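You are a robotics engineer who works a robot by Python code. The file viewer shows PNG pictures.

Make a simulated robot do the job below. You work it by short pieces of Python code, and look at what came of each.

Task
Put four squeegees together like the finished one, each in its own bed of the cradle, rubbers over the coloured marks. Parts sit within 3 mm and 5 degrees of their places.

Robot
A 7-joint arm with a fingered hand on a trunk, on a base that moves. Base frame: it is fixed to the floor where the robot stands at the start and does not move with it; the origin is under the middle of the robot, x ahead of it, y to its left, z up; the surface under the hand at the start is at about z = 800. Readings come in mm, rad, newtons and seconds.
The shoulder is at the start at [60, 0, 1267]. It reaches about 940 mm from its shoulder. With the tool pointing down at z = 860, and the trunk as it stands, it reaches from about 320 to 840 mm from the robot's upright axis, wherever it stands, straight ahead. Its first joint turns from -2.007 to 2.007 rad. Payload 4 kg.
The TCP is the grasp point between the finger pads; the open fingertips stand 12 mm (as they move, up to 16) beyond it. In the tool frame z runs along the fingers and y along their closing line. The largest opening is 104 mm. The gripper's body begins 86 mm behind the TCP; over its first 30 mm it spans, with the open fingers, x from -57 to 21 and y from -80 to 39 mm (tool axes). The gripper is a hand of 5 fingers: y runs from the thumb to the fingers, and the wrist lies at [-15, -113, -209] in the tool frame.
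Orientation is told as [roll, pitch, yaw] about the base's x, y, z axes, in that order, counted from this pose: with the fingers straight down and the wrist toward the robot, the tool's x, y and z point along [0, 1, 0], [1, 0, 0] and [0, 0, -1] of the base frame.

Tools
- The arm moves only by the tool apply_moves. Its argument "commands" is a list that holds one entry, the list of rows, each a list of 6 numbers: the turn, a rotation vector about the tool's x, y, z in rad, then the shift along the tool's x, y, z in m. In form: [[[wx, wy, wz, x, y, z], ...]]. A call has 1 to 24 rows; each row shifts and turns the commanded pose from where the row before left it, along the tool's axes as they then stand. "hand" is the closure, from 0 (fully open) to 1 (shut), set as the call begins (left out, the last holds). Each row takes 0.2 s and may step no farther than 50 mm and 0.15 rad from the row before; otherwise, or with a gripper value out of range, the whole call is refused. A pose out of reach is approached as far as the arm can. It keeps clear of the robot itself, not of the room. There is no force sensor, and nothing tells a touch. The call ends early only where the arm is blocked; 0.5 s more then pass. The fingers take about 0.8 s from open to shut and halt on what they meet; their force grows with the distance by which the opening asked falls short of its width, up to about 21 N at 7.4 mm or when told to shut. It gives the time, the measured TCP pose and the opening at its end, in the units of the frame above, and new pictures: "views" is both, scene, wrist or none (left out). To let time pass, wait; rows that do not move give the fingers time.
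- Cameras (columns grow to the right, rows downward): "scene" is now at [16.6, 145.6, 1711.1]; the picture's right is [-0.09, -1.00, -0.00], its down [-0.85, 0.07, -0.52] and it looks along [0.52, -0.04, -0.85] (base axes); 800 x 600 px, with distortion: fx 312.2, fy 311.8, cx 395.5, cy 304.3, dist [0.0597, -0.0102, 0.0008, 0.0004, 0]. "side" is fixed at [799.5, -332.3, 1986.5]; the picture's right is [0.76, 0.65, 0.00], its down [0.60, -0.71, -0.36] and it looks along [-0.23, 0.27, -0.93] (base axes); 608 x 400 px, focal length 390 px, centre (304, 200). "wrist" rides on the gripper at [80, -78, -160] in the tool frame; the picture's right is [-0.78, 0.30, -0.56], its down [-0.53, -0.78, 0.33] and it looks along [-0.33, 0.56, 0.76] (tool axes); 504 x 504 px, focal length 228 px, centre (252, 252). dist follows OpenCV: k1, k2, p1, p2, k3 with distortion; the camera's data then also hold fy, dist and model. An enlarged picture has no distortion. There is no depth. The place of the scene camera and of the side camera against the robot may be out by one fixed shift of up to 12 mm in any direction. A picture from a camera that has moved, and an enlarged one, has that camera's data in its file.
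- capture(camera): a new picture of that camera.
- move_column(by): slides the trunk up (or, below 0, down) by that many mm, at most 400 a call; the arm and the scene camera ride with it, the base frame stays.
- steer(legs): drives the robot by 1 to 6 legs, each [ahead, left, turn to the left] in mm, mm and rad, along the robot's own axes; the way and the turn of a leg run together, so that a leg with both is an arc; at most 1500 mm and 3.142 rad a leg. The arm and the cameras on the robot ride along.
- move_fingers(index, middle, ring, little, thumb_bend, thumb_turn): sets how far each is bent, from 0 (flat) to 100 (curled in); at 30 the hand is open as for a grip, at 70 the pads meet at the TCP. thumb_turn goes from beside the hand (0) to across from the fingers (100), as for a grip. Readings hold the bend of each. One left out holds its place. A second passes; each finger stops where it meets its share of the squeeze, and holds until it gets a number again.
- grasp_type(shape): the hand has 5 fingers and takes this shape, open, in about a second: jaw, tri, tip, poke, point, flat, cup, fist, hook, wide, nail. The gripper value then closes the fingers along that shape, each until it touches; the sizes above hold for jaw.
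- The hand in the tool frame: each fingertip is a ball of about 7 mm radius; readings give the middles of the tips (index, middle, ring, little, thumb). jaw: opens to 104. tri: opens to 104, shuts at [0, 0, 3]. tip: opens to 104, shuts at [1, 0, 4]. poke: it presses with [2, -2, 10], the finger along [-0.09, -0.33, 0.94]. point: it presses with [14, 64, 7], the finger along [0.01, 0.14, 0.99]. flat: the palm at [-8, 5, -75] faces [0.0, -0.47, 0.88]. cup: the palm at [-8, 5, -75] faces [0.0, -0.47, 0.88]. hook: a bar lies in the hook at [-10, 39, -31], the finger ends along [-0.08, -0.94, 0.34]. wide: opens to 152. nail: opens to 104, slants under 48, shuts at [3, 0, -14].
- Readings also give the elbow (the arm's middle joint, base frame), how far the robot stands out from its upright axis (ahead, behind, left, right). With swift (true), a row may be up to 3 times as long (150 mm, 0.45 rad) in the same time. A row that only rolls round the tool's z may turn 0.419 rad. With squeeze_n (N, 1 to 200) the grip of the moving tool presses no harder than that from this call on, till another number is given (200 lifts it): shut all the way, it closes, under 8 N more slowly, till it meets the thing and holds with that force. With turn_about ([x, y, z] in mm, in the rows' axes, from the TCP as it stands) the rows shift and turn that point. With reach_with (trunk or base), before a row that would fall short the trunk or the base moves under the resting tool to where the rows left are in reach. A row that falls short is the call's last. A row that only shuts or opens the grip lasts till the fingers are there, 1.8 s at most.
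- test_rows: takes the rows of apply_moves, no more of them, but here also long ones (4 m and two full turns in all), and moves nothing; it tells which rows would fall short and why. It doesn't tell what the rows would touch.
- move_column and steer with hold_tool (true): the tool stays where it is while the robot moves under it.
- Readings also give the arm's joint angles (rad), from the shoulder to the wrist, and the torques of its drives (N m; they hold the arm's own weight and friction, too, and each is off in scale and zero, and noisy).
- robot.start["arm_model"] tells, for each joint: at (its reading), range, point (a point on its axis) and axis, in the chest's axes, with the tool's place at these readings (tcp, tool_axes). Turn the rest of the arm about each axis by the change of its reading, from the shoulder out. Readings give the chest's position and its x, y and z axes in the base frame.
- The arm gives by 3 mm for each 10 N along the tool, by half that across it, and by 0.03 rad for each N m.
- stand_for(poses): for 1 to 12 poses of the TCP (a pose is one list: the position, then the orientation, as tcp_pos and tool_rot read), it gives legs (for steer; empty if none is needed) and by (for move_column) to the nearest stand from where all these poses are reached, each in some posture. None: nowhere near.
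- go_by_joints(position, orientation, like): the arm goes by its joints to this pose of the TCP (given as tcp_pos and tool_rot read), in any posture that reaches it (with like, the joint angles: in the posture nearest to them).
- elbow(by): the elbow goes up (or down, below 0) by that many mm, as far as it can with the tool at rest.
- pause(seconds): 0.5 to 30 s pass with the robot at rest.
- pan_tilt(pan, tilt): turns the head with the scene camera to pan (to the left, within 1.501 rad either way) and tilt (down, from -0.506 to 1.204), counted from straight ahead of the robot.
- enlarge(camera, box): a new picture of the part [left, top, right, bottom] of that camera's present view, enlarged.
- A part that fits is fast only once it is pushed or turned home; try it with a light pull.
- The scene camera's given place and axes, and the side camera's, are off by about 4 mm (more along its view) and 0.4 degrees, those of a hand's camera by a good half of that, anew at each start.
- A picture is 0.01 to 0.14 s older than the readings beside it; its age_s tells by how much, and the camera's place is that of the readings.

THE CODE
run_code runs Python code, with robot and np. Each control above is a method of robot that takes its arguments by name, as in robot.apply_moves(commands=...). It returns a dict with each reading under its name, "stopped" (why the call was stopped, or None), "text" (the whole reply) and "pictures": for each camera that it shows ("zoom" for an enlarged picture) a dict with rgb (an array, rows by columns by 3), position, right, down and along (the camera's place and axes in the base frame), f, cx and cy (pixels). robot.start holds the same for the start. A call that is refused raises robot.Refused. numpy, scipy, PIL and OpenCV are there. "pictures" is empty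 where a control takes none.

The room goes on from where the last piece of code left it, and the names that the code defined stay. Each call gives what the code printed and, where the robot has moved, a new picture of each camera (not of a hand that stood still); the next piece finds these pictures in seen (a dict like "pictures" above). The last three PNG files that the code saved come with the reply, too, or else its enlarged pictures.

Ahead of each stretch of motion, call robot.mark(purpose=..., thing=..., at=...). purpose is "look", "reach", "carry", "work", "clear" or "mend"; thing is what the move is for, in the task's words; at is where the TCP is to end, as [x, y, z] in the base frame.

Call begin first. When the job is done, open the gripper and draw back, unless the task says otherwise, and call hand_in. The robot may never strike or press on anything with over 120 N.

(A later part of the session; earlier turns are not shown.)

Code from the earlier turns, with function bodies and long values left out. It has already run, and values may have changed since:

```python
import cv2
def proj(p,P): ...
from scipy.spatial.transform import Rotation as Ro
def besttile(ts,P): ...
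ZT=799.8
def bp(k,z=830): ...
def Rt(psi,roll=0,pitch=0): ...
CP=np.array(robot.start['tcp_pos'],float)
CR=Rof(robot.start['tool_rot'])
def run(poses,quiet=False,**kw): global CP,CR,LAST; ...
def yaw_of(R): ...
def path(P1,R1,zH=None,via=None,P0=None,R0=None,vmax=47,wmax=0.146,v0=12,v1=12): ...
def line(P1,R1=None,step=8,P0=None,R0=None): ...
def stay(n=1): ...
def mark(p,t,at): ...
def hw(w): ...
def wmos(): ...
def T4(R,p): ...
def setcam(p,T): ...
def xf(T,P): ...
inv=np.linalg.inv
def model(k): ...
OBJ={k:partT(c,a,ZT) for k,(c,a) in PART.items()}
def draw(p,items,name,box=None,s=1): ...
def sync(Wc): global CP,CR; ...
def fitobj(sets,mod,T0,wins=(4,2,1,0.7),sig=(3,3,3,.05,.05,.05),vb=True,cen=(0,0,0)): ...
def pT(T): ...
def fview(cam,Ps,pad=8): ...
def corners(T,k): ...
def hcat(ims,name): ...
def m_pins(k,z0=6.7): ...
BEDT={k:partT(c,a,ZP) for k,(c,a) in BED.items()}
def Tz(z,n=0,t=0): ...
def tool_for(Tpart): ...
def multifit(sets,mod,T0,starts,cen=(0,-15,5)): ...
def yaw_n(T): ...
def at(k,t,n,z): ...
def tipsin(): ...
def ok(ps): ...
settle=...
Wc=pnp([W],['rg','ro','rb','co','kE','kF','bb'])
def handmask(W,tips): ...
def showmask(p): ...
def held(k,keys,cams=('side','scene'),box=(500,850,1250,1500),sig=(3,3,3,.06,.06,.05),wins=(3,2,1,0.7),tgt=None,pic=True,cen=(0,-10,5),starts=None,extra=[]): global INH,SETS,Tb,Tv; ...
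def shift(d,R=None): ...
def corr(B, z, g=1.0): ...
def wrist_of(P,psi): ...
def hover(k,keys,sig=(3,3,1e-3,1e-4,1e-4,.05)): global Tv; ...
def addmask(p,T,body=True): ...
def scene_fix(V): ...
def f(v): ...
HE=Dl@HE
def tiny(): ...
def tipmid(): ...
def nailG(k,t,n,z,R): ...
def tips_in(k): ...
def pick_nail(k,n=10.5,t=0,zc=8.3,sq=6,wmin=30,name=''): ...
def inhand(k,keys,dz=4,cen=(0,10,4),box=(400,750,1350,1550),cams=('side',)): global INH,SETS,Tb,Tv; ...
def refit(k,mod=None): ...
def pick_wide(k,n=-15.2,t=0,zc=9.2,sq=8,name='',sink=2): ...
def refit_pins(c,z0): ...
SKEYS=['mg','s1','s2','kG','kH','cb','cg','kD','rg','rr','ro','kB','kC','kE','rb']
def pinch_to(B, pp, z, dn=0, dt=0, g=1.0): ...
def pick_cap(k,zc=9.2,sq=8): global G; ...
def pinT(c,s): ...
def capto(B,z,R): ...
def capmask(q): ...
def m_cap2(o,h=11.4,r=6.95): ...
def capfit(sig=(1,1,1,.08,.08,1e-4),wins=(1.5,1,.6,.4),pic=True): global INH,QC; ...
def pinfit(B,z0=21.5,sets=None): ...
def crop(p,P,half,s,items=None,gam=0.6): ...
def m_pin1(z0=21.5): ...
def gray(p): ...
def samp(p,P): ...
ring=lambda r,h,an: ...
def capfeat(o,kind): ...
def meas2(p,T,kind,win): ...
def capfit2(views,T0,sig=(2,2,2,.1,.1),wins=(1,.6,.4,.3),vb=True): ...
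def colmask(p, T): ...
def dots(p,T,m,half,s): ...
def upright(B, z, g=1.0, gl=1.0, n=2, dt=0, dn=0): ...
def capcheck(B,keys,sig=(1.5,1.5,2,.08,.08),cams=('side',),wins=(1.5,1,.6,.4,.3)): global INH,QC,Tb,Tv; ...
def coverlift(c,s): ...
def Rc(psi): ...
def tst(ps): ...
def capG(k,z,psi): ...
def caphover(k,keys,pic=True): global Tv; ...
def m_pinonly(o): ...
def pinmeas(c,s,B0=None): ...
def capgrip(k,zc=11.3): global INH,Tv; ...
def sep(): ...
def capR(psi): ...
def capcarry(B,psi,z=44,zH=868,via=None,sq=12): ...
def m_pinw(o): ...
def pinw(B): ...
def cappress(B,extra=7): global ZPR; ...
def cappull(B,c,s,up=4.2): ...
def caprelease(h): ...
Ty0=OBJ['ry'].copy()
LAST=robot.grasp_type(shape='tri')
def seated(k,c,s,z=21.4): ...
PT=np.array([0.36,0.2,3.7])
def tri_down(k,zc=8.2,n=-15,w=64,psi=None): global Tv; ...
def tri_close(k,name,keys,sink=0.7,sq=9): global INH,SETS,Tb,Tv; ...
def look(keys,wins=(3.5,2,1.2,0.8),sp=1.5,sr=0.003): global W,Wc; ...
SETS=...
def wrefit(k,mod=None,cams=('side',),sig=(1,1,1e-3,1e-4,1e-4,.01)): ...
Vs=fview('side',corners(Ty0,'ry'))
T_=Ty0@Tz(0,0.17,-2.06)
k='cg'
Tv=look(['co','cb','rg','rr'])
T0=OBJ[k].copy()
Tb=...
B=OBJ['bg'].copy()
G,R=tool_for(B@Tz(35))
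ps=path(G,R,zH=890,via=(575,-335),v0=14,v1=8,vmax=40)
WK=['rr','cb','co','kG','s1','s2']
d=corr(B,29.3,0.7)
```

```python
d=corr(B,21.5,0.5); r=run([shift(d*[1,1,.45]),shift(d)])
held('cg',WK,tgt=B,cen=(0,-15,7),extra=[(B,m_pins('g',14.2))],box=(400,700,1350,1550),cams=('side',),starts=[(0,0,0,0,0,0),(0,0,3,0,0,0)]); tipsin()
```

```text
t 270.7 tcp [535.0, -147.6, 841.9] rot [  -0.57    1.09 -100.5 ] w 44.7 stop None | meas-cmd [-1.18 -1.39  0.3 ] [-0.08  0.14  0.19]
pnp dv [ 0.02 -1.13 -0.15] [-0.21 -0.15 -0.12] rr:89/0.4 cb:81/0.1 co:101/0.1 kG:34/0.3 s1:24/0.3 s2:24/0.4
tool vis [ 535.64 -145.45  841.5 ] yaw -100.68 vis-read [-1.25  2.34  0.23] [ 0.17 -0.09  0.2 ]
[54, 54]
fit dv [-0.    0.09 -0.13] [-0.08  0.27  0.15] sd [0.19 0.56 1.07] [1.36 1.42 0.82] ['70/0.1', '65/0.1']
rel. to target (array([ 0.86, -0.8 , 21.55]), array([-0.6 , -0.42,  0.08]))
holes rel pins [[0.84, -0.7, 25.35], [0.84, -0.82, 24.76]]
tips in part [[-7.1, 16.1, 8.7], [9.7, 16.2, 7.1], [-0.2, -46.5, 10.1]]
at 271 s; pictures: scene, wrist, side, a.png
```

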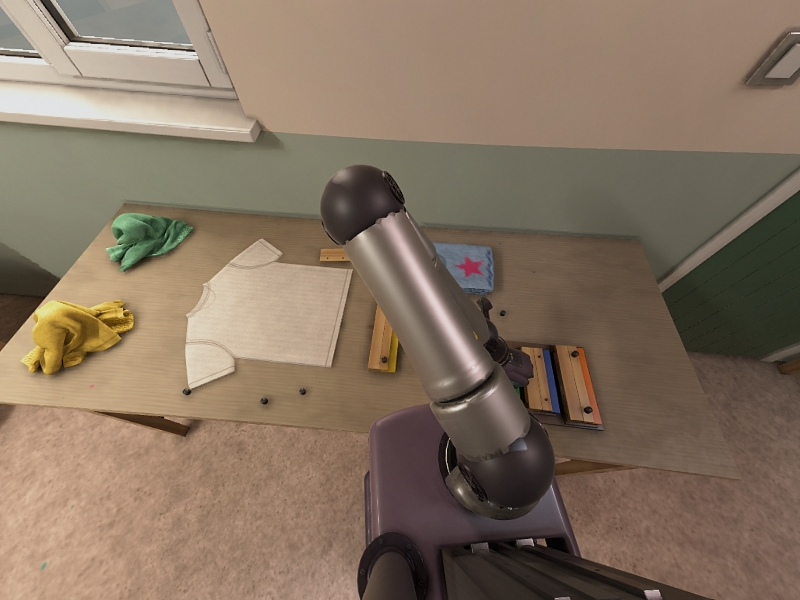

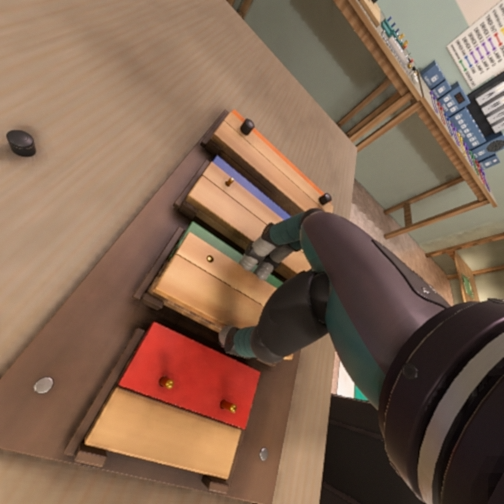

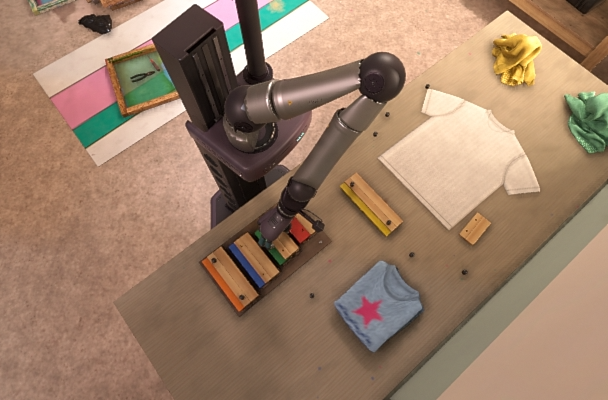

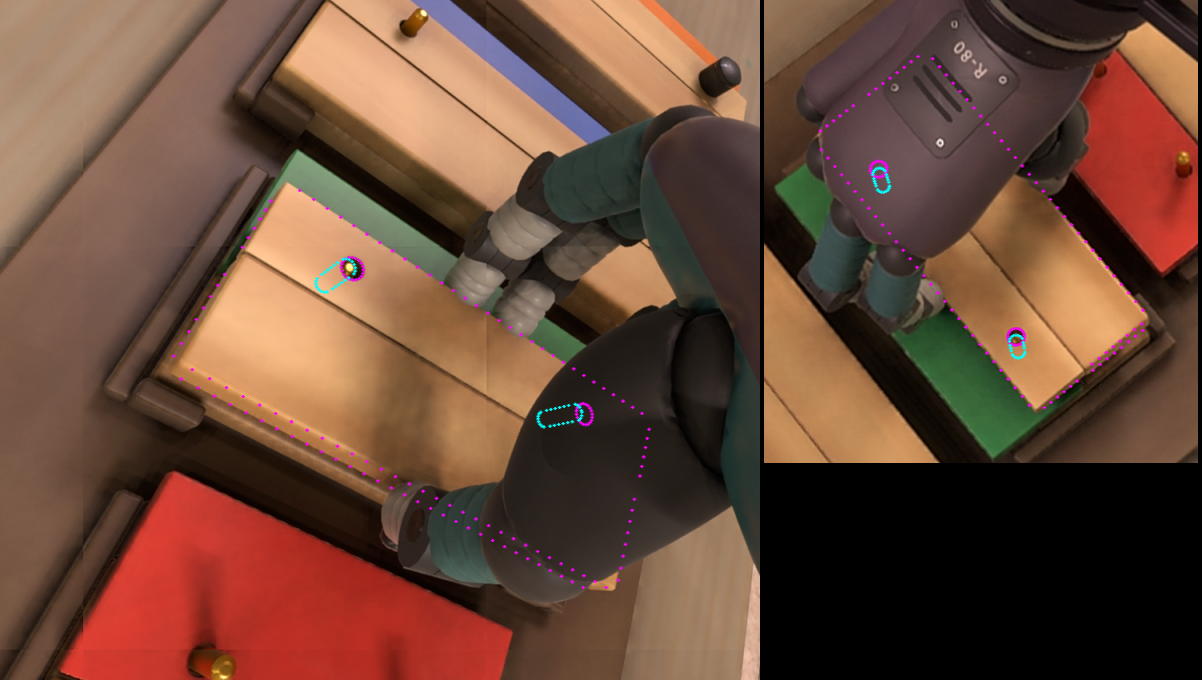

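```python
d=corr(B,14.2,0.5); r=run([shift(d*[.7,.7,.55]),shift(d)]); print(r['fingertips'],r['joint torques'])
mark('clear','green cover',CP+[0,0,30]); r=run(stay(),hand=hw(60),quiet=True); print(r['fingertips'])
psi=yaw_n(OBJ['cr'])-180; R=Rt(psi,0,np.radians(-.7)); G=at('cr',0,-17,ZT+36)-R@PT; print(psi,G)
mark('reach','red cover',at('cr',0,-17,ZT+12))
ps=path(G,R,zH=890,v0=10,v1=10)
if ok(ps): r=run(ps,hand=hw(63))
OBJ['cg']=B@Tz(11); SKEYS[:]=[k for k in SKEYS if k not in('rg',)]+['co','cb']; hcat(settle('cg'),'b.png')
hover('cr',['cr','kF','kE'])
```

```text
t 271.5 tcp [535.4, -148.0, 834.6] rot [  -0.4     0.97 -100.67] w 45.1 stop None | meas-cmd [-0.59 -2.08  0.45] [-0.18 -0.02  0.01]
[[9.0, 25.2, 4.7], [-9.4, 26.0, 4.9], [-24.7, -4.6, -65.6], [-37.8, -6.1, -71.1], [0.2, -36.8, 2.5]] [0.9, -8.34, -2.33, 1.96, -0.13, -0.37, 0.07]
[[7.3, 39.6, 3.9], [-9.4, 40.2, 2.6], [-25.1, -6.0, -56.4], [-36.0, -9.2, -62.0], [0.0, -39.5, 3.1]]
-3.423812787079072 [986.46 285.76 839.5 ]
t 277.0 tcp [982.6, 285.8, 839.5] rot [-0.11 -0.57 -3.04] w 63.3 stop None | meas-cmd [-3.86  0.04  0.  ] [-0.11  0.13  0.39]
pnp dv [ 0.79 -0.22  0.13] [-0.01 -0.   -0.  ] mg:29/0.1 s1:24/0.2 kG:34/0.1 rr:45/0.1 kB:34/0.2 kC:34/0.2 kE:34/0.1 co:129/0.1 cb:174/0.1
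fit dv [-0.19  0.15  0.06] [ 0.41  0.01 -0.06] sd [0.14 0.2  0.34] [1.37 0.39 0.18] ['129/0.2', '144/0.1']
cg rel (array([ 0.34,  0.57, 11.06]), array([ 0.41,  0.01, -0.19]))
cg flat (array([ 0.34,  0.53, 11.  ]), array([-0. ,  0. , -0.2]))
pnp dv [-1.02 -1.95  0.12] [-0.02 -0.01 -0.  ] cr:95/0.1 kE:34/0.4
tool vis [983.93 286.27 839.25] yaw -3.23 vis-read [ 1.24 -0.55  0.3 ] [0.01 0.03 0.15]
fit dv [-0.01 -0.    0.  ] [-0.   -0.    0.01] sd [0.09 0.08 0.  ] [0.01 0.01 0.17] ['95/0.1']
tips in cr [[7.8, -54.2, 36.0], [-9.2, -53.7, 35.9], [0.2, 24.9, 35.9]] dyaw 0.19
at 277 s; pictures: scene, wrist, side, b.png, a.png
```

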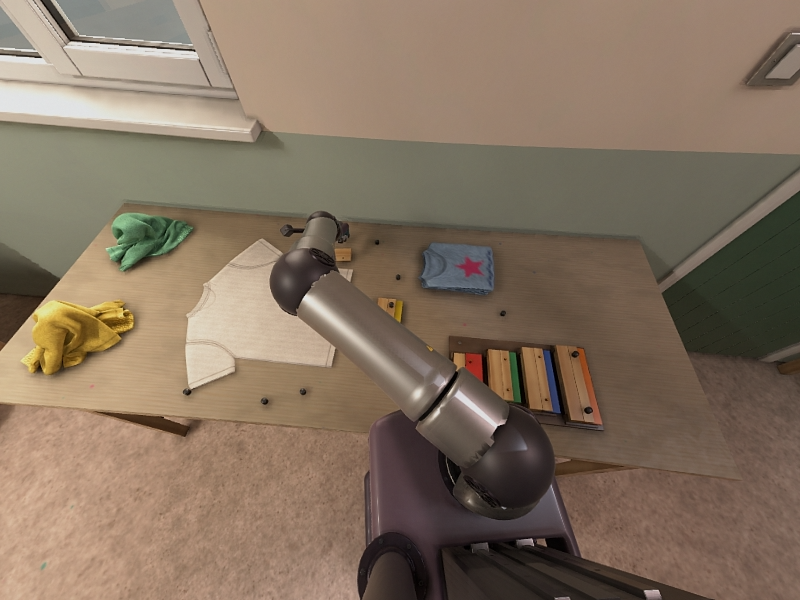

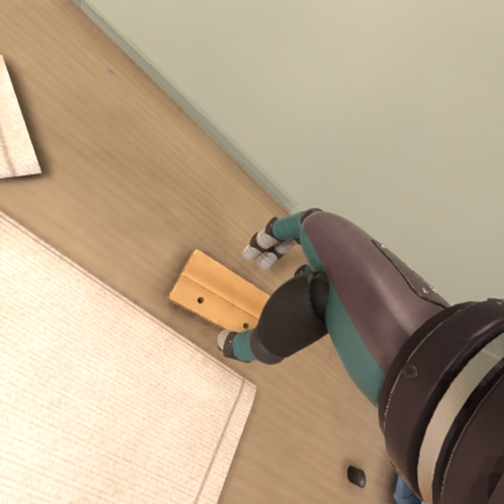

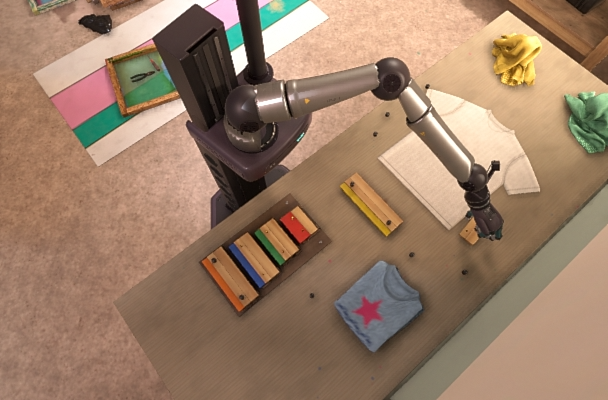

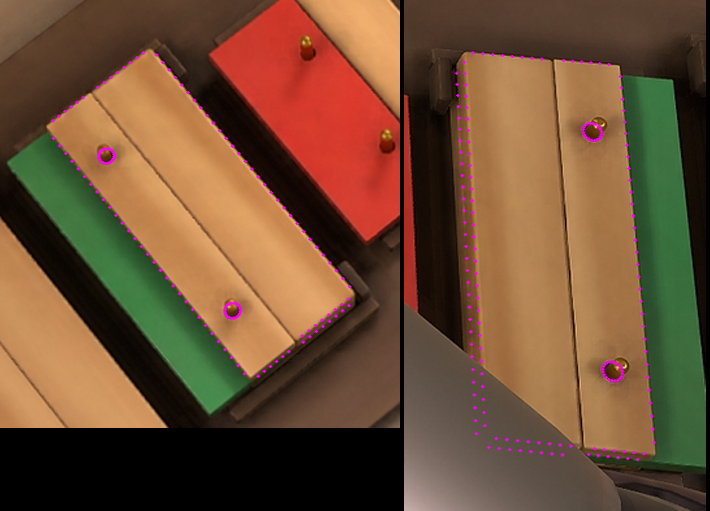

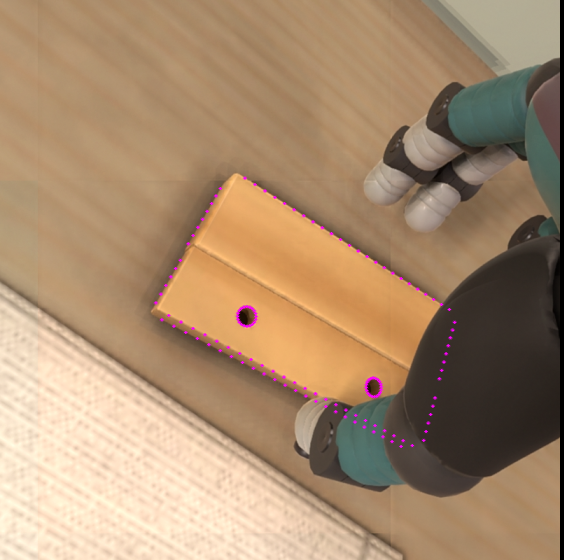

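```python
refit_pins('r',14.2); B=OBJ['br'].copy()
Gt=xf(B,[0,-15,8.5+35])-Rt(79.7)@PT
print(tst(path(Gt,Rt(79.7),zH=890)+line(Gt-[0,0,24],Rt(79.7),P0=Gt,R0=Rt(79.7))))
tri_down('cr',zc=8.0,n=-16,w=63); hover('cr',['cr','kF','kE'])
```

```text
pnp dv [ 0.79 -0.22  0.13] [-0.01 -0.   -0.  ] mg:29/0.1 s1:24/0.1 kG:34/0.1 rr:45/0.1 kB:34/0.2 kC:34/0.2 kE:34/0.1 co:130/0.1 cb:174/0.1
fit dv [-0.24  0.11 -0.  ] [-0.   -0.    0.13] sd [0.3  0.25 0.  ] [0.01 0.01 0.46] ['90/0.3', '34/0.2']
br (array([-0.12,  0.8 , -0.  ]), array([-0.  ,  0.  ,  0.18]))
every row is in reach
t 278.3 tcp [984.8, 286.7, 812.3] rot [ 0.23 -0.63 -3.15] w 63.8 stop None | meas-cmd [-0.66  0.88  0.8 ] [0.23 0.06 0.28]
[[7.3, 39.6, 3.9], [-9.7, 39.0, 4.0], [-24.6, -7.2, -55.4], [-36.0, -9.2, -62.0], [-0.5, -39.8, 3.0]] [1.6, -15.58, -4.73, -2.73, -0.32, -0.61, 0.1]
pnp dv [-0.49 -2.9   0.53] [-0.03 -0.01  0.02] cr:87/0.1 kE:17/0.1
tool vis [987.51 286.62 812.49] yaw -3.26 vis-read [ 2.33 -0.65  0.6 ] [0.03 0.02 0.13]
fit dv [-0.01 -0.03  0.  ] [-0.   -0.    0.09] sd [0.11 0.13 0.  ] [0.01 0.01 0.29] ['87/0.1']
tips in cr [[8.3, -57.8, 9.3], [-8.7, -57.2, 9.1], [0.3, 21.6, 9.2]] dyaw 0.16
at 278 s; pictures: scene, wrist, side, a.png
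```

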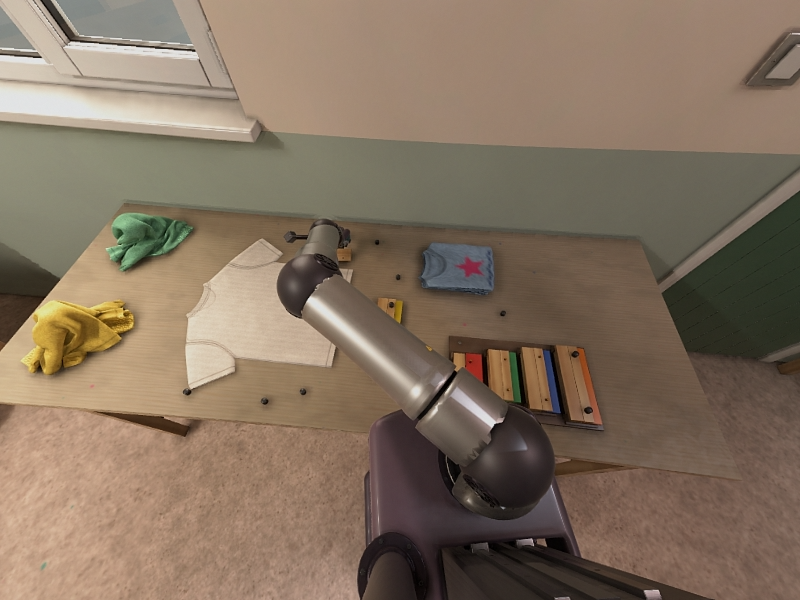

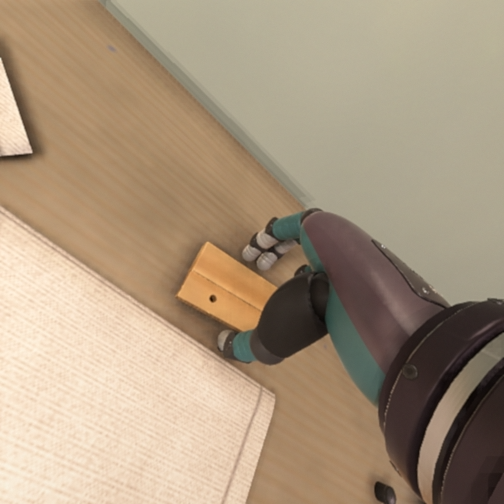

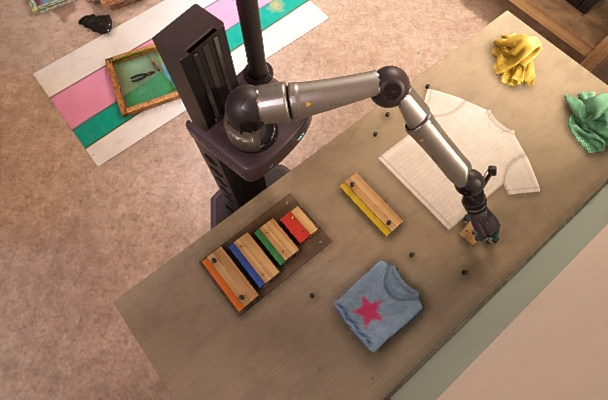

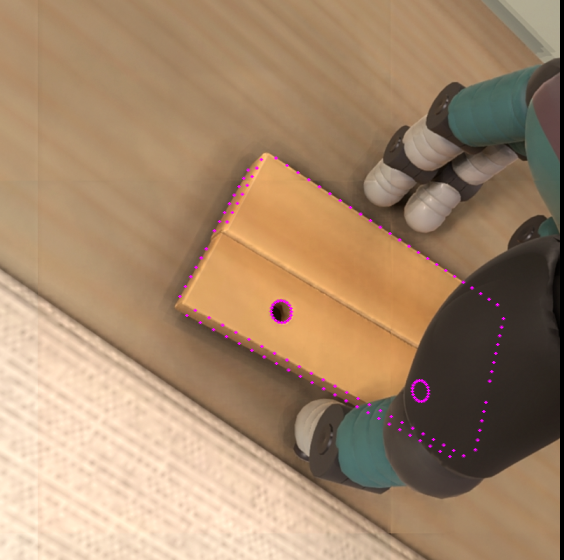

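```python
k='cr'; I0=inv(Tv)@OBJ[k]
G=CP-[0,0,1.0]; r=run([(G,CR)]*3,hand=1,squeeze_n=9,quiet=True); print(r['fingertips'])
mark('carry','red cover',bp('r',825))
r=run([(G+[0,0,z],CR) for z in (5,12,21,31)]); print(r['fingertips'])
W=wmos(); W['mask']=handmask(W,LAST['fingertips']); Wt=[setcam(W,HE)]
INH=multifit([Wt],model(k),I0@Tz(1),[(0,n,0,rx,ry,0) for n in (-4,-1.5,1.5,4) for rx in (-.04,.04) for ry in (-.03,.03)],cen=(0,-15,7)); print(pT(inv(I0)@INH)); tipsin()
hcat([draw(Wt[0],[(INH,model(k))],None,box=(600,850,1300,1500),s=1)],'a.png')
```

```text
[[8.8, 27.2, 4.5], [-9.5, 25.9, 4.0], [-24.6, -7.2, -55.4], [-36.0, -9.2, -62.0], [-1.1, -37.6, 3.6]]
t 281.5 tcp [984.4, 285.6, 839.2] rot [ 0.   -0.74 -2.92] w 44.7 stop None | meas-cmd [-3.11 -1.02 -3.29] [-0.1  -0.09  0.34]
[[8.7, 26.0, 4.5], [-9.5, 25.9, 4.0], [-25.0, -4.5, -65.0], [-37.1, -4.9, -71.5], [-0.5, -35.8, 2.9]]
[26, 26, 26, 26, 26, 26, 26, 26, 26, 13, 11, 10, 10, 7, 6, 5]
(array([-0.18,  2.26,  0.59]), array([-0.19, -0.09,  0.45]))
tips in part [[9.5, -46.5, 7.7], [-8.7, -46.3, 8.2], [0.6, 15.3, 8.8]]
at 282 s; pictures: scene, wrist, side, a.png
```

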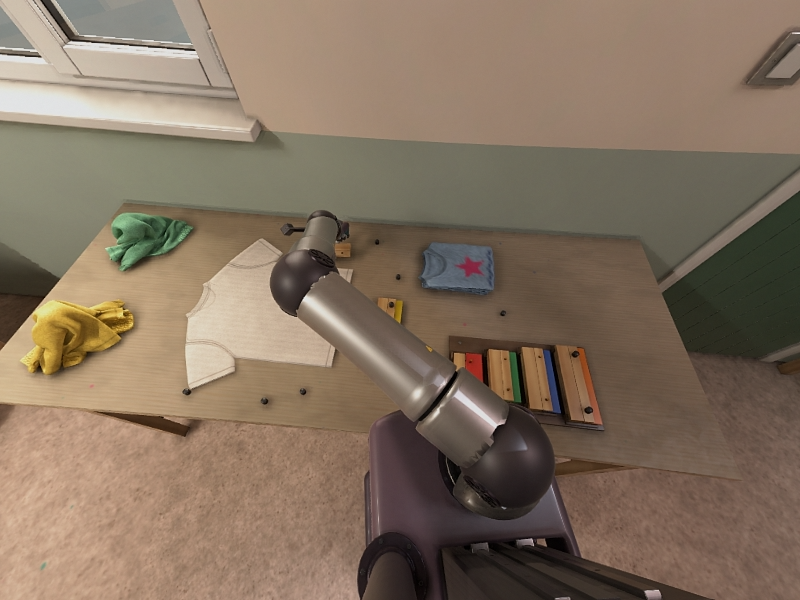

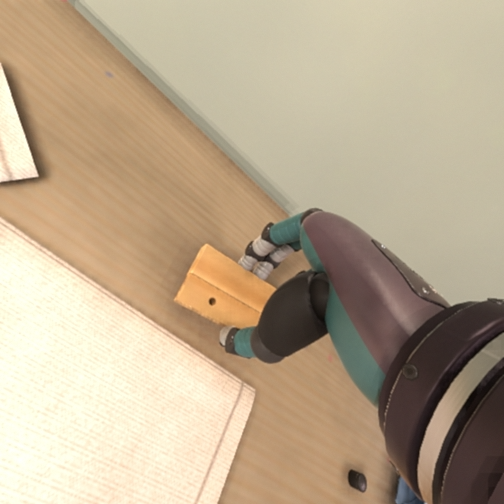

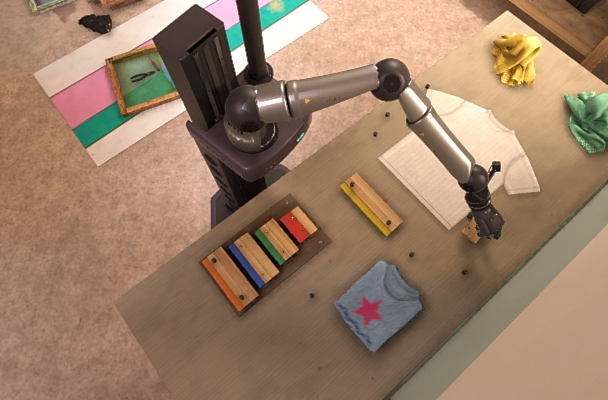

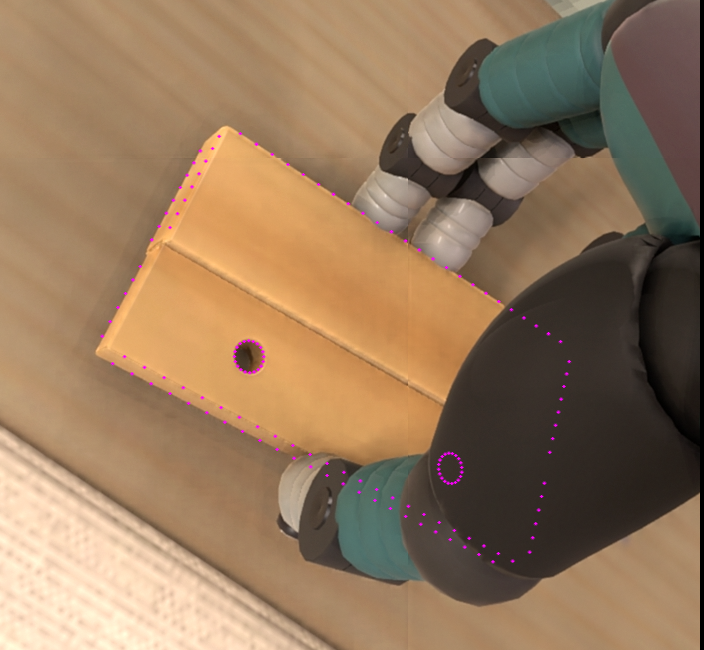

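```python
B=BEDT['r']@T4(Ro.from_euler('z',0.08,degrees=True).as_matrix(),[0.05,0.72,0]); OBJ['br']=B.copy()
G,R=tool_for(B@Tz(36)); print(G,yaw_of(R))
ps=path(G,R,zH=890,v0=14,v1=8,vmax=44)
if ok(ps):
    r=run(ps); print(r['fingertips'])
    WK=['cg','cb','ry','kB','kC','s2','s1']; held('cr',WK,tgt=B,cen=(0,-15,7),extra=[(B,m_pins('r',14.2))],box=(400,700,1350,1550),cams=('side',),starts=[(0,0,0,rx,ry,0) for rx in (-.03,.03) for ry in (-.03,0,.03)]); tipsin()
```

```text
[554.34 -49.2  855.63] 79.48502784757325
t 285.8 tcp [549.8, -49.9, 852.7] rot [ 0.   -0.29 79.41] w 44.3 stop None | meas-cmd [-4.54 -0.7  -2.93] [-0.17  0.03 -0.07]
[[8.7, 26.0, 4.5], [-9.5, 25.9, 4.0], [-25.0, -4.5, -65.0], [-37.1, -4.9, -71.5], [-0.5, -35.8, 2.9]]
pnp dv [0.61 0.15 0.16] [ 0.05 -0.13  0.02] cg:124/0.2 ry:57/0.3 kB:34/0.5 kC:34/0.5 s2:24/0.4
tool vis [551.59 -49.61 852.05] yaw 79.25 vis-read [2.79 1.59 0.54] [-0.1   0.12  0.2 ]
[44, 44, 44, 44, 44, 44]
fit dv [-0.02 -0.   -0.01] [-0.02  0.02 -0.02] sd [0.42 0.22 0.59] [0.71 1.6  0.5 ] ['71/0.1', '38/0.0']
rel. to target (array([ 2.1 ,  0.85, 31.07]), array([ 0.36, -1.39,  0.1 ]))
holes rel pins [[2.0, 0.87, 35.17], [2.02, 0.78, 33.96]]
tips in part [[10.1, -46.5, 9.0], [-8.1, -46.2, 10.0], [1.6, 15.5, 10.2]]
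at 286 s; pictures: scene, wrist, side, a.png
```

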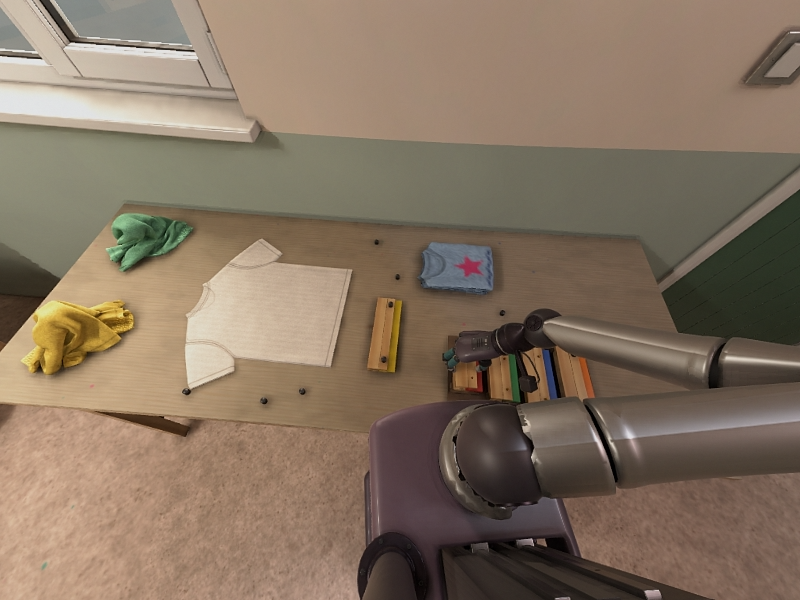

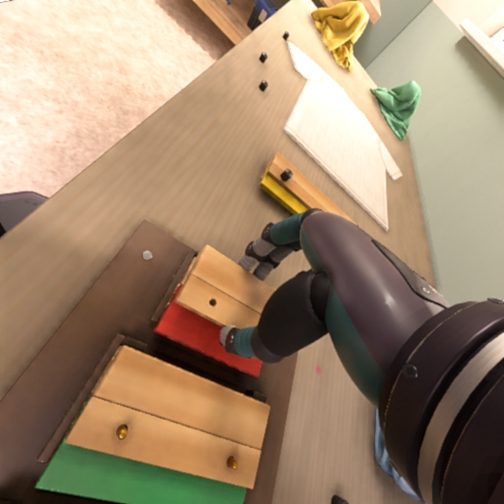

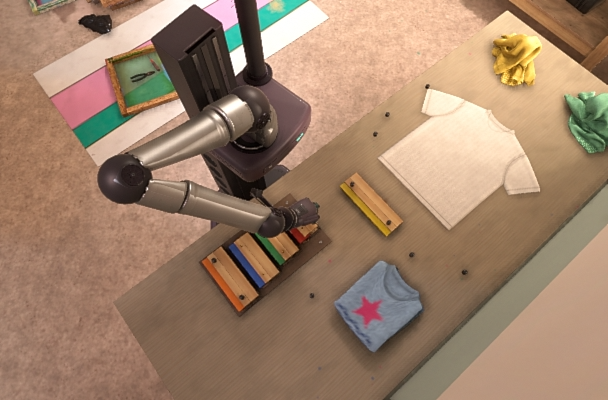

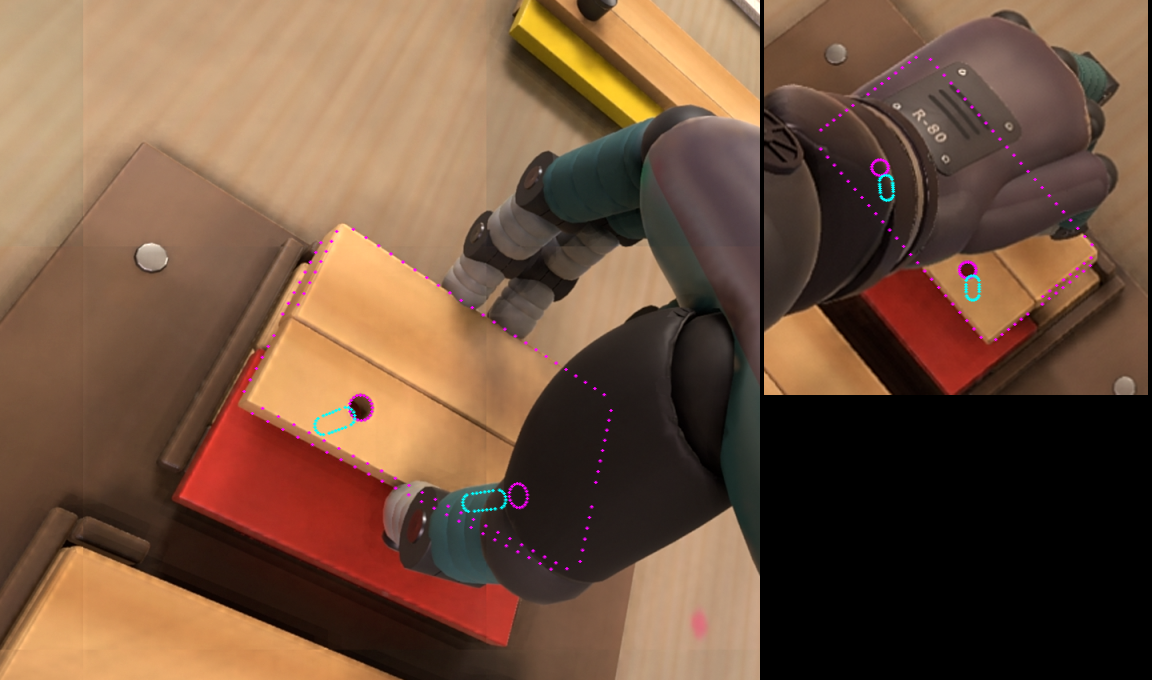

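```python
SKEYS[:]=['s1','s2','kG','kB','kC','kE','kF','ry']
d=corr(B,29.3,0.7); r=run([shift(d)])
held('cr',WK,tgt=B,cen=(0,-15,7),extra=[(B,m_pins('r',14.2))],box=(400,700,1350,1550),sig=(1,1,1,.03,.03,.02)); tipsin()
```

```text
t 286.3 tcp [552.0, -50.6, 850.3] rot [ 0.   -0.29 79.41] w 44.3 stop None | meas-cmd [-1.14 -1.31  0.02] [ 0.04 -0.05  0.16]
pnp dv [-0.33 -0.56 -0.12] [ 0.06 -0.19  0.1 ] cg:124/0.2 ry:57/0.3 kB:34/0.5 kC:34/0.5 s2:24/0.4
tool vis [553.17 -48.89 850.63] yaw 79.28 vis-read [1.39 1.93 0.35] [-0.07  0.21  0.16]
pnp dv [10.92 -4.29 -0.39] [-0.25 -0.57  0.08] kG:34/0.3 kB:34/0.3 kC:34/1.3 kE:34/0.6 kF:34/0.3 ry:143/0.7
fit dv [1.27 1.24 2.55] [ 2.05 -0.78  0.21] sd [0.26 0.24 0.65] [0.62 1.27 0.45] ['66/0.3', '22/0.3', '62/0.3']
rel. to target (array([ 1.89,  1.32, 32.78]), array([ 2.39, -2.22,  0.32]))
holes rel pins [[1.74, 1.31, 37.24], [1.78, 1.03, 35.3]]
tips in part [[8.7, -47.7, 7.5], [-9.4, -47.3, 8.7], [0.4, 14.2, 6.6]]
at 286 s; pictures: scene, wrist, side, a.png
```

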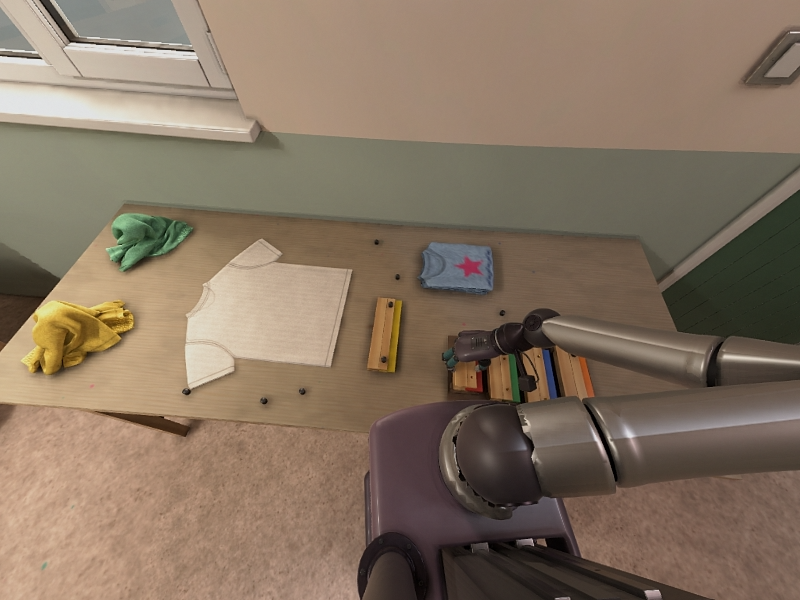

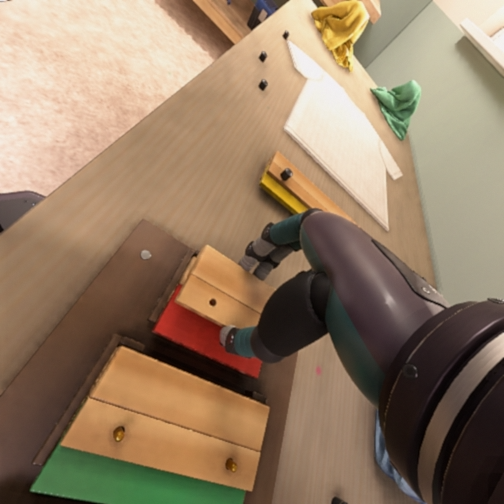

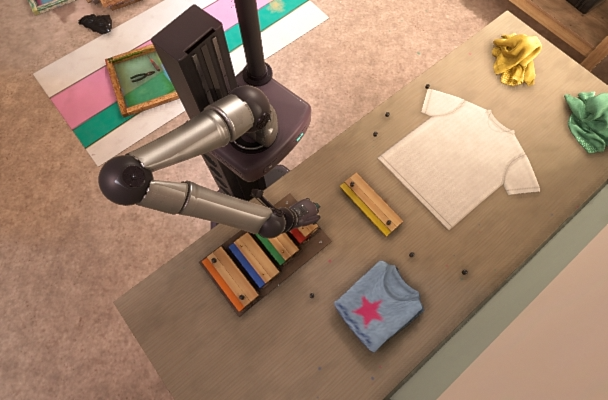

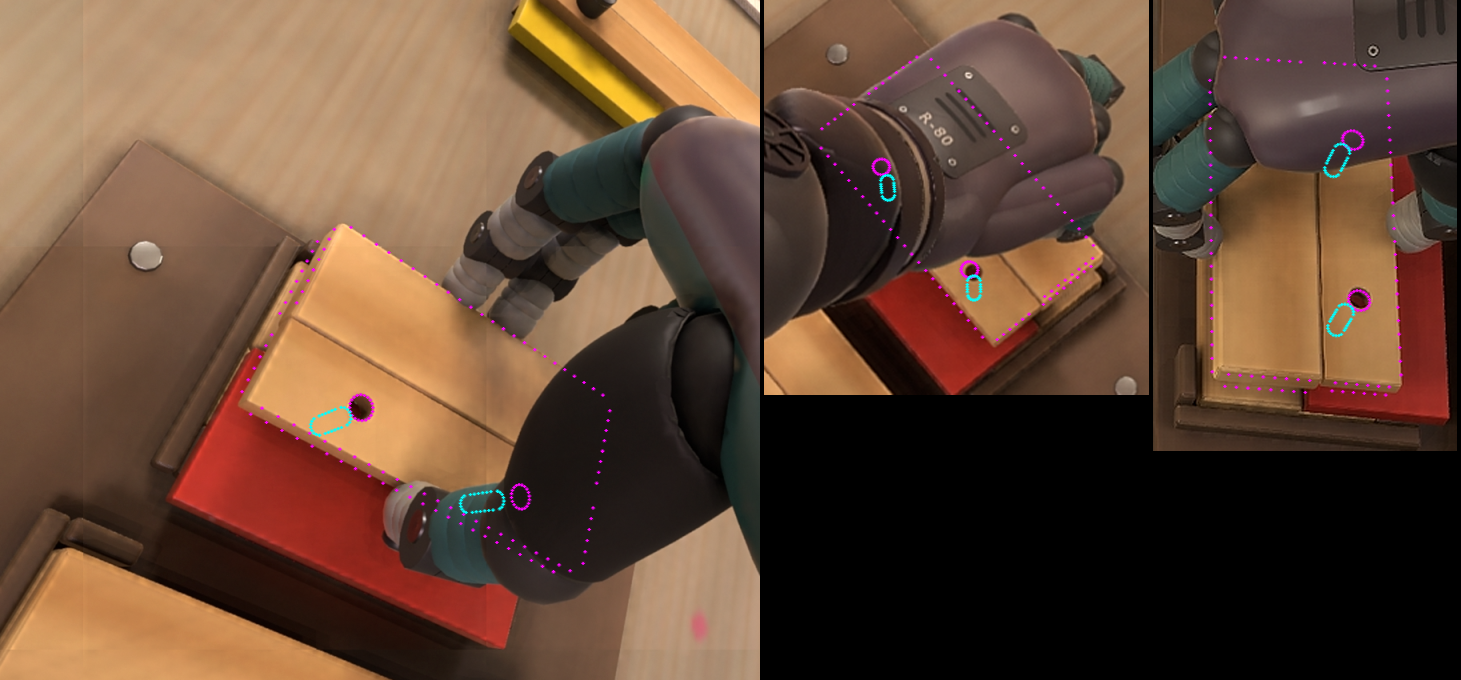

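```python
SKEYS[:]=['s2','kG','kB','kC','kE','kF','cg','cb']
INH=I0@T4(np.eye(3),[-0.6,2.2,-0.5])
held('cr',WK,tgt=B,cen=(0,-15,7),extra=[(B,m_pins('r',14.2))],box=(400,700,1350,1550),starts=[(0,0,z,rx,ry,0) for z in (-1,1) for rx in (-.02,.02) for ry in (-.02,.02)]); tipsin()
```

```text
pnp dv [-0.35 -0.56 -0.13] [ 0.06 -0.19  0.1 ] cg:124/0.2 ry:56/0.3 kB:34/0.5 kC:34/0.5 s2:24/0.4
tool vis [553.17 -48.89 850.63] yaw 79.28 vis-read [1.39 1.93 0.35] [-0.07  0.21  0.16]
pnp dv [-0.08 -0.29  0.15] [-0.02  0.04 -0.02] kG:34/0.1 kB:34/0.2 kC:34/0.1 kE:34/0.1 kF:34/0.2 cg:101/0.2 cb:56/0.3
[75, 75, 75, 75, 75, 75, 75, 75]
fit dv [ 0.   -0.   -0.01] [ 0.   -0.02  0.  ] sd [0.2  0.15 0.45] [0.61 0.95 0.31] ['71/0.1', '37/0.1', '65/0.1']
rel. to target (array([ 0.56, -0.17, 29.67]), array([ 0.28, -1.04,  0.02]))
holes rel pins [[0.49, -0.18, 33.63], [0.5, -0.2, 32.72]]
tips in part [[10.2, -46.4, 9.0], [-7.9, -46.2, 9.8], [1.6, 15.5, 10.2]]
at 286 s; pictures: a.png
```

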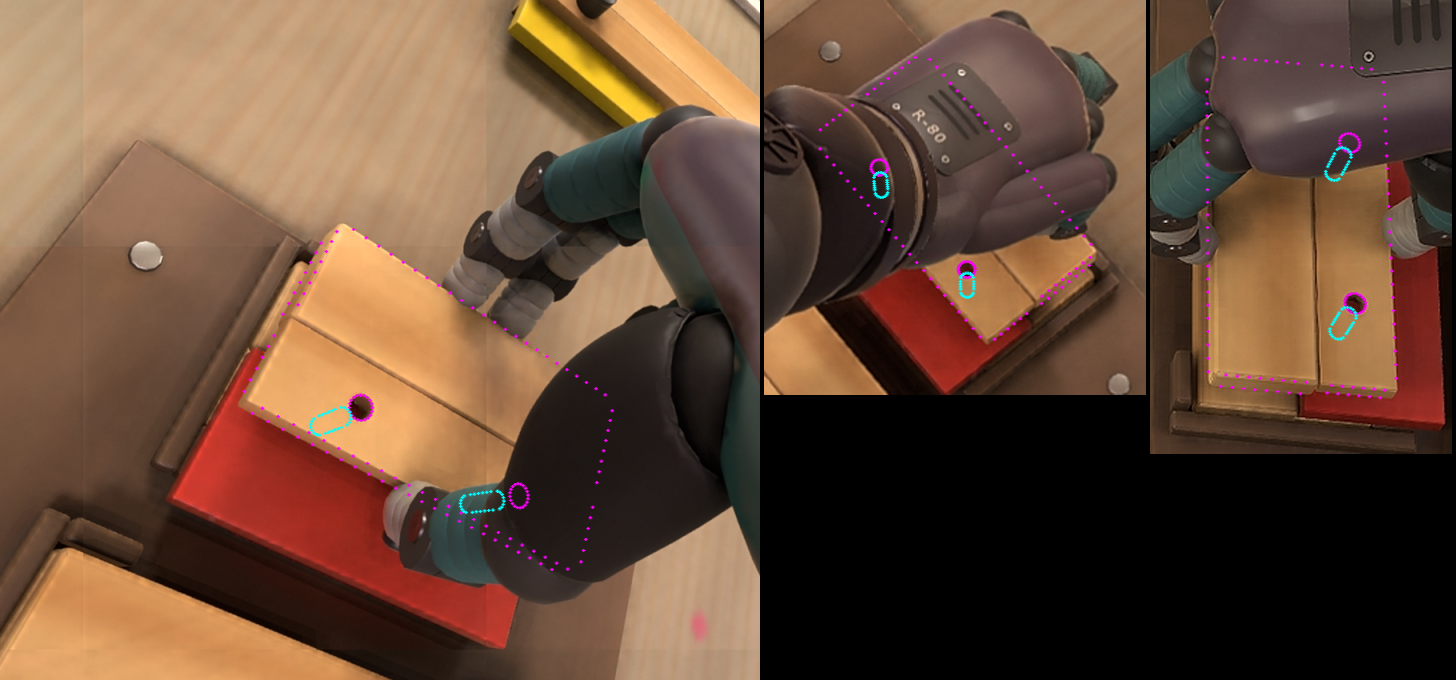

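```python
d=corr(B,21.5,0.6); r=run([shift(d*[1,1,.45]),shift(d)])
held('cr',WK,tgt=B,cen=(0,-15,7),extra=[(B,m_pins('r',14.2))],box=(400,700,1350,1550),starts=[(0,0,0,0,0,0),(0,0,3,0,0,0)]); tipsin()
```

```text
t 287.3 tcp [553.1, -49.7, 842.9] rot [ 0.   -0.29 79.41] w 44.3 stop None | meas-cmd [-0.38 -0.65  0.44] [ 0.02 -0.09  0.13]
pnp dv [-0.05  0.23  0.4 ] [ 0.13 -0.2   0.06] cg:124/0.3 ry:57/0.4 kB:34/0.6 kC:34/0.5 s2:24/0.4
tool vis [554.03 -48.3  842.63] yaw 79.23 vis-read [ 2.09  1.75 -0.12] [-0.04  0.21  0.23]
pnp dv [ 0.   -0.21  0.13] [-0.01  0.04 -0.01] kG:34/0.1 kB:34/0.2 kC:34/0.1 kE:34/0.1 kF:34/0.2 cg:84/0.1 cb:57/0.2
[73, 73]
fit dv [-0.01  0.    0.01] [-0.01  0.04 -0.01] sd [0.21 0.16 0.47] [0.61 0.98 0.32] ['69/0.1', '40/0.1', '67/0.1']
rel. to target (array([-0.21, -0.9 , 21.69]), array([ 0.19, -0.83, -0.02]))
holes rel pins [[-0.27, -0.92, 25.55], [-0.26, -0.91, 24.82]]
tips in part [[10.2, -46.4, 9.0], [-7.9, -46.2, 9.7], [1.6, 15.5, 10.2]]
at 287 s; pictures: scene, wrist, side, a.png
```

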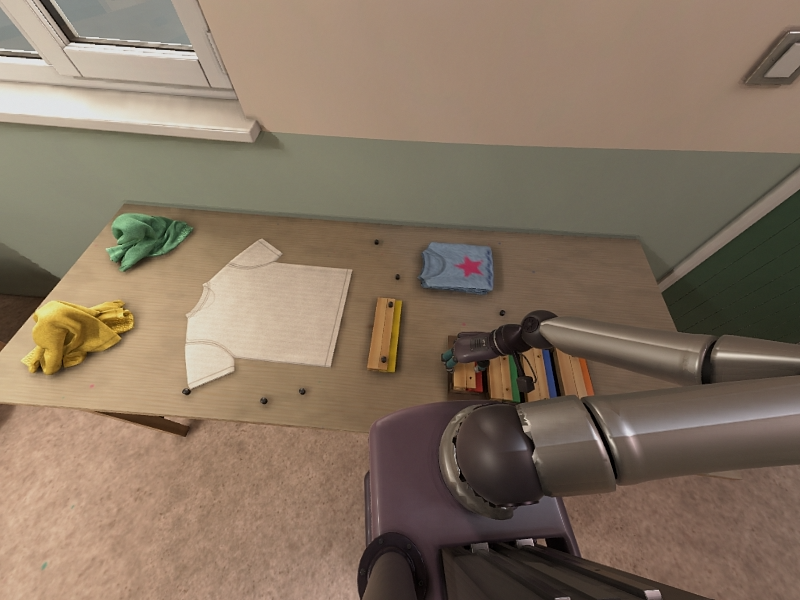

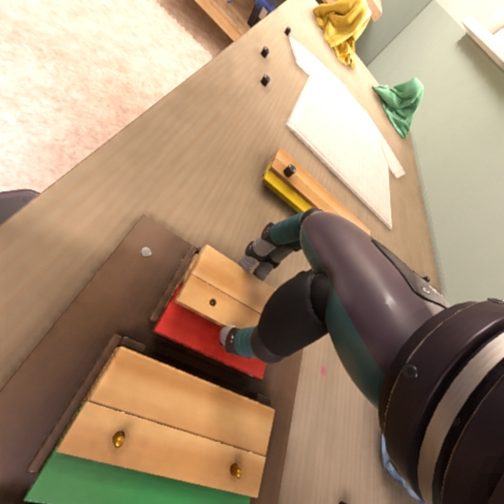

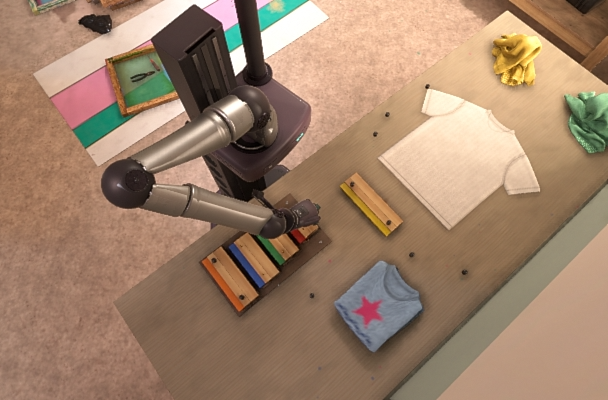

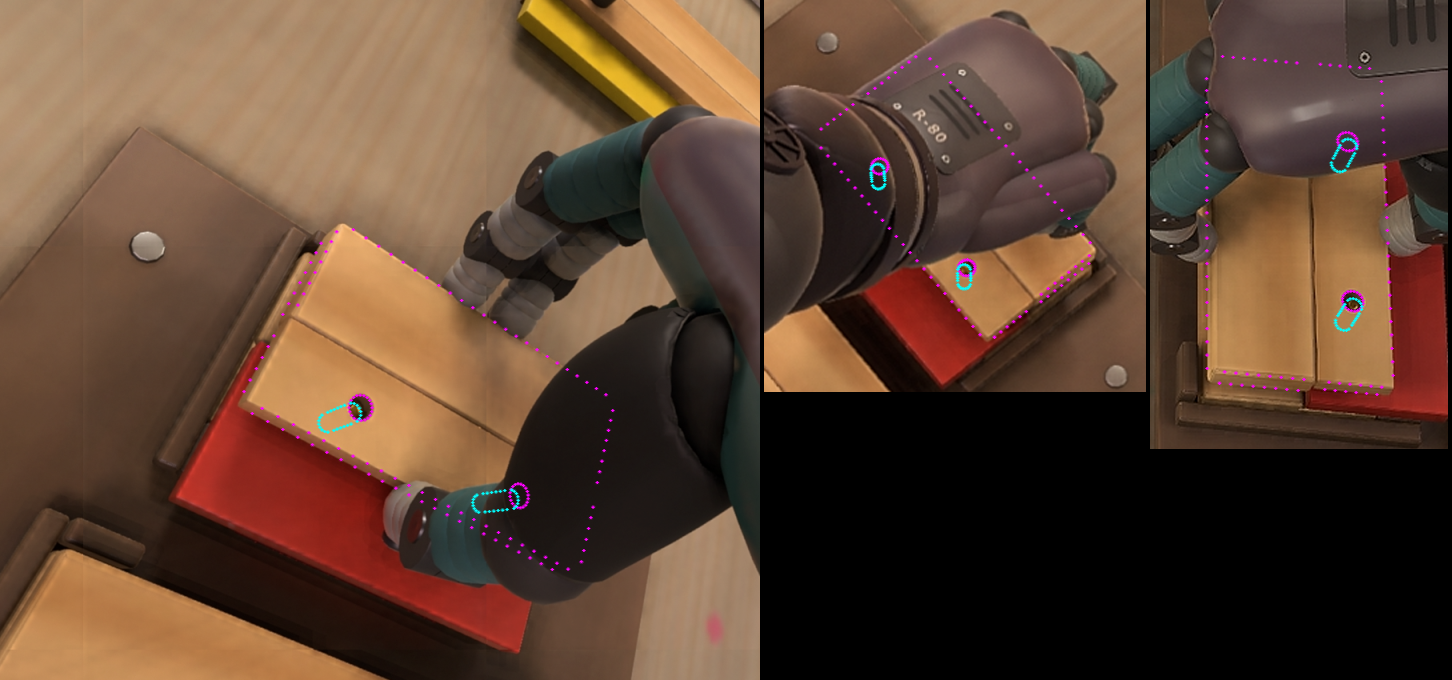

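```python
def backp(p,uv,z):
    d=p['along']+p['right']*(uv[0]-p['cx'])/p['f']+p['down']*(uv[1]-p['cy'])/p['f']; return p['position']+d*(z-p['position'][2])/d[2]
Vc=scene_fix(fview('scene',[OBJ['kF'][:3,3]+[30,0,0]]))[0]; Vs=fview('side',[OBJ['kF'][:3,3]+[40,0,0]])[0]
def gridim(p,c):
    im=p['rgb'].copy()
    for dx in range(0,140,20):
        for dy in (-40,0,40):
            u=proj(p,c+[dx,dy,0]); cv2.circle(im,(int(u[0]),int(u[1])),2,(255,0,0),-1)
    return im
hcat([gridim(Vc,OBJ['kF'][:3,3]),gridim(Vs,OBJ['kF'][:3,3])],'a.png')
```

```text
pnp dv [ 0.01 -0.21  0.13] [-0.01  0.04 -0.01] kG:34/0.1 kB:34/0.2 kC:34/0.1 kE:34/0.1 kF:34/0.2 cg:84/0.1 cb:57/0.2
at 287 s; pictures: a.png
```

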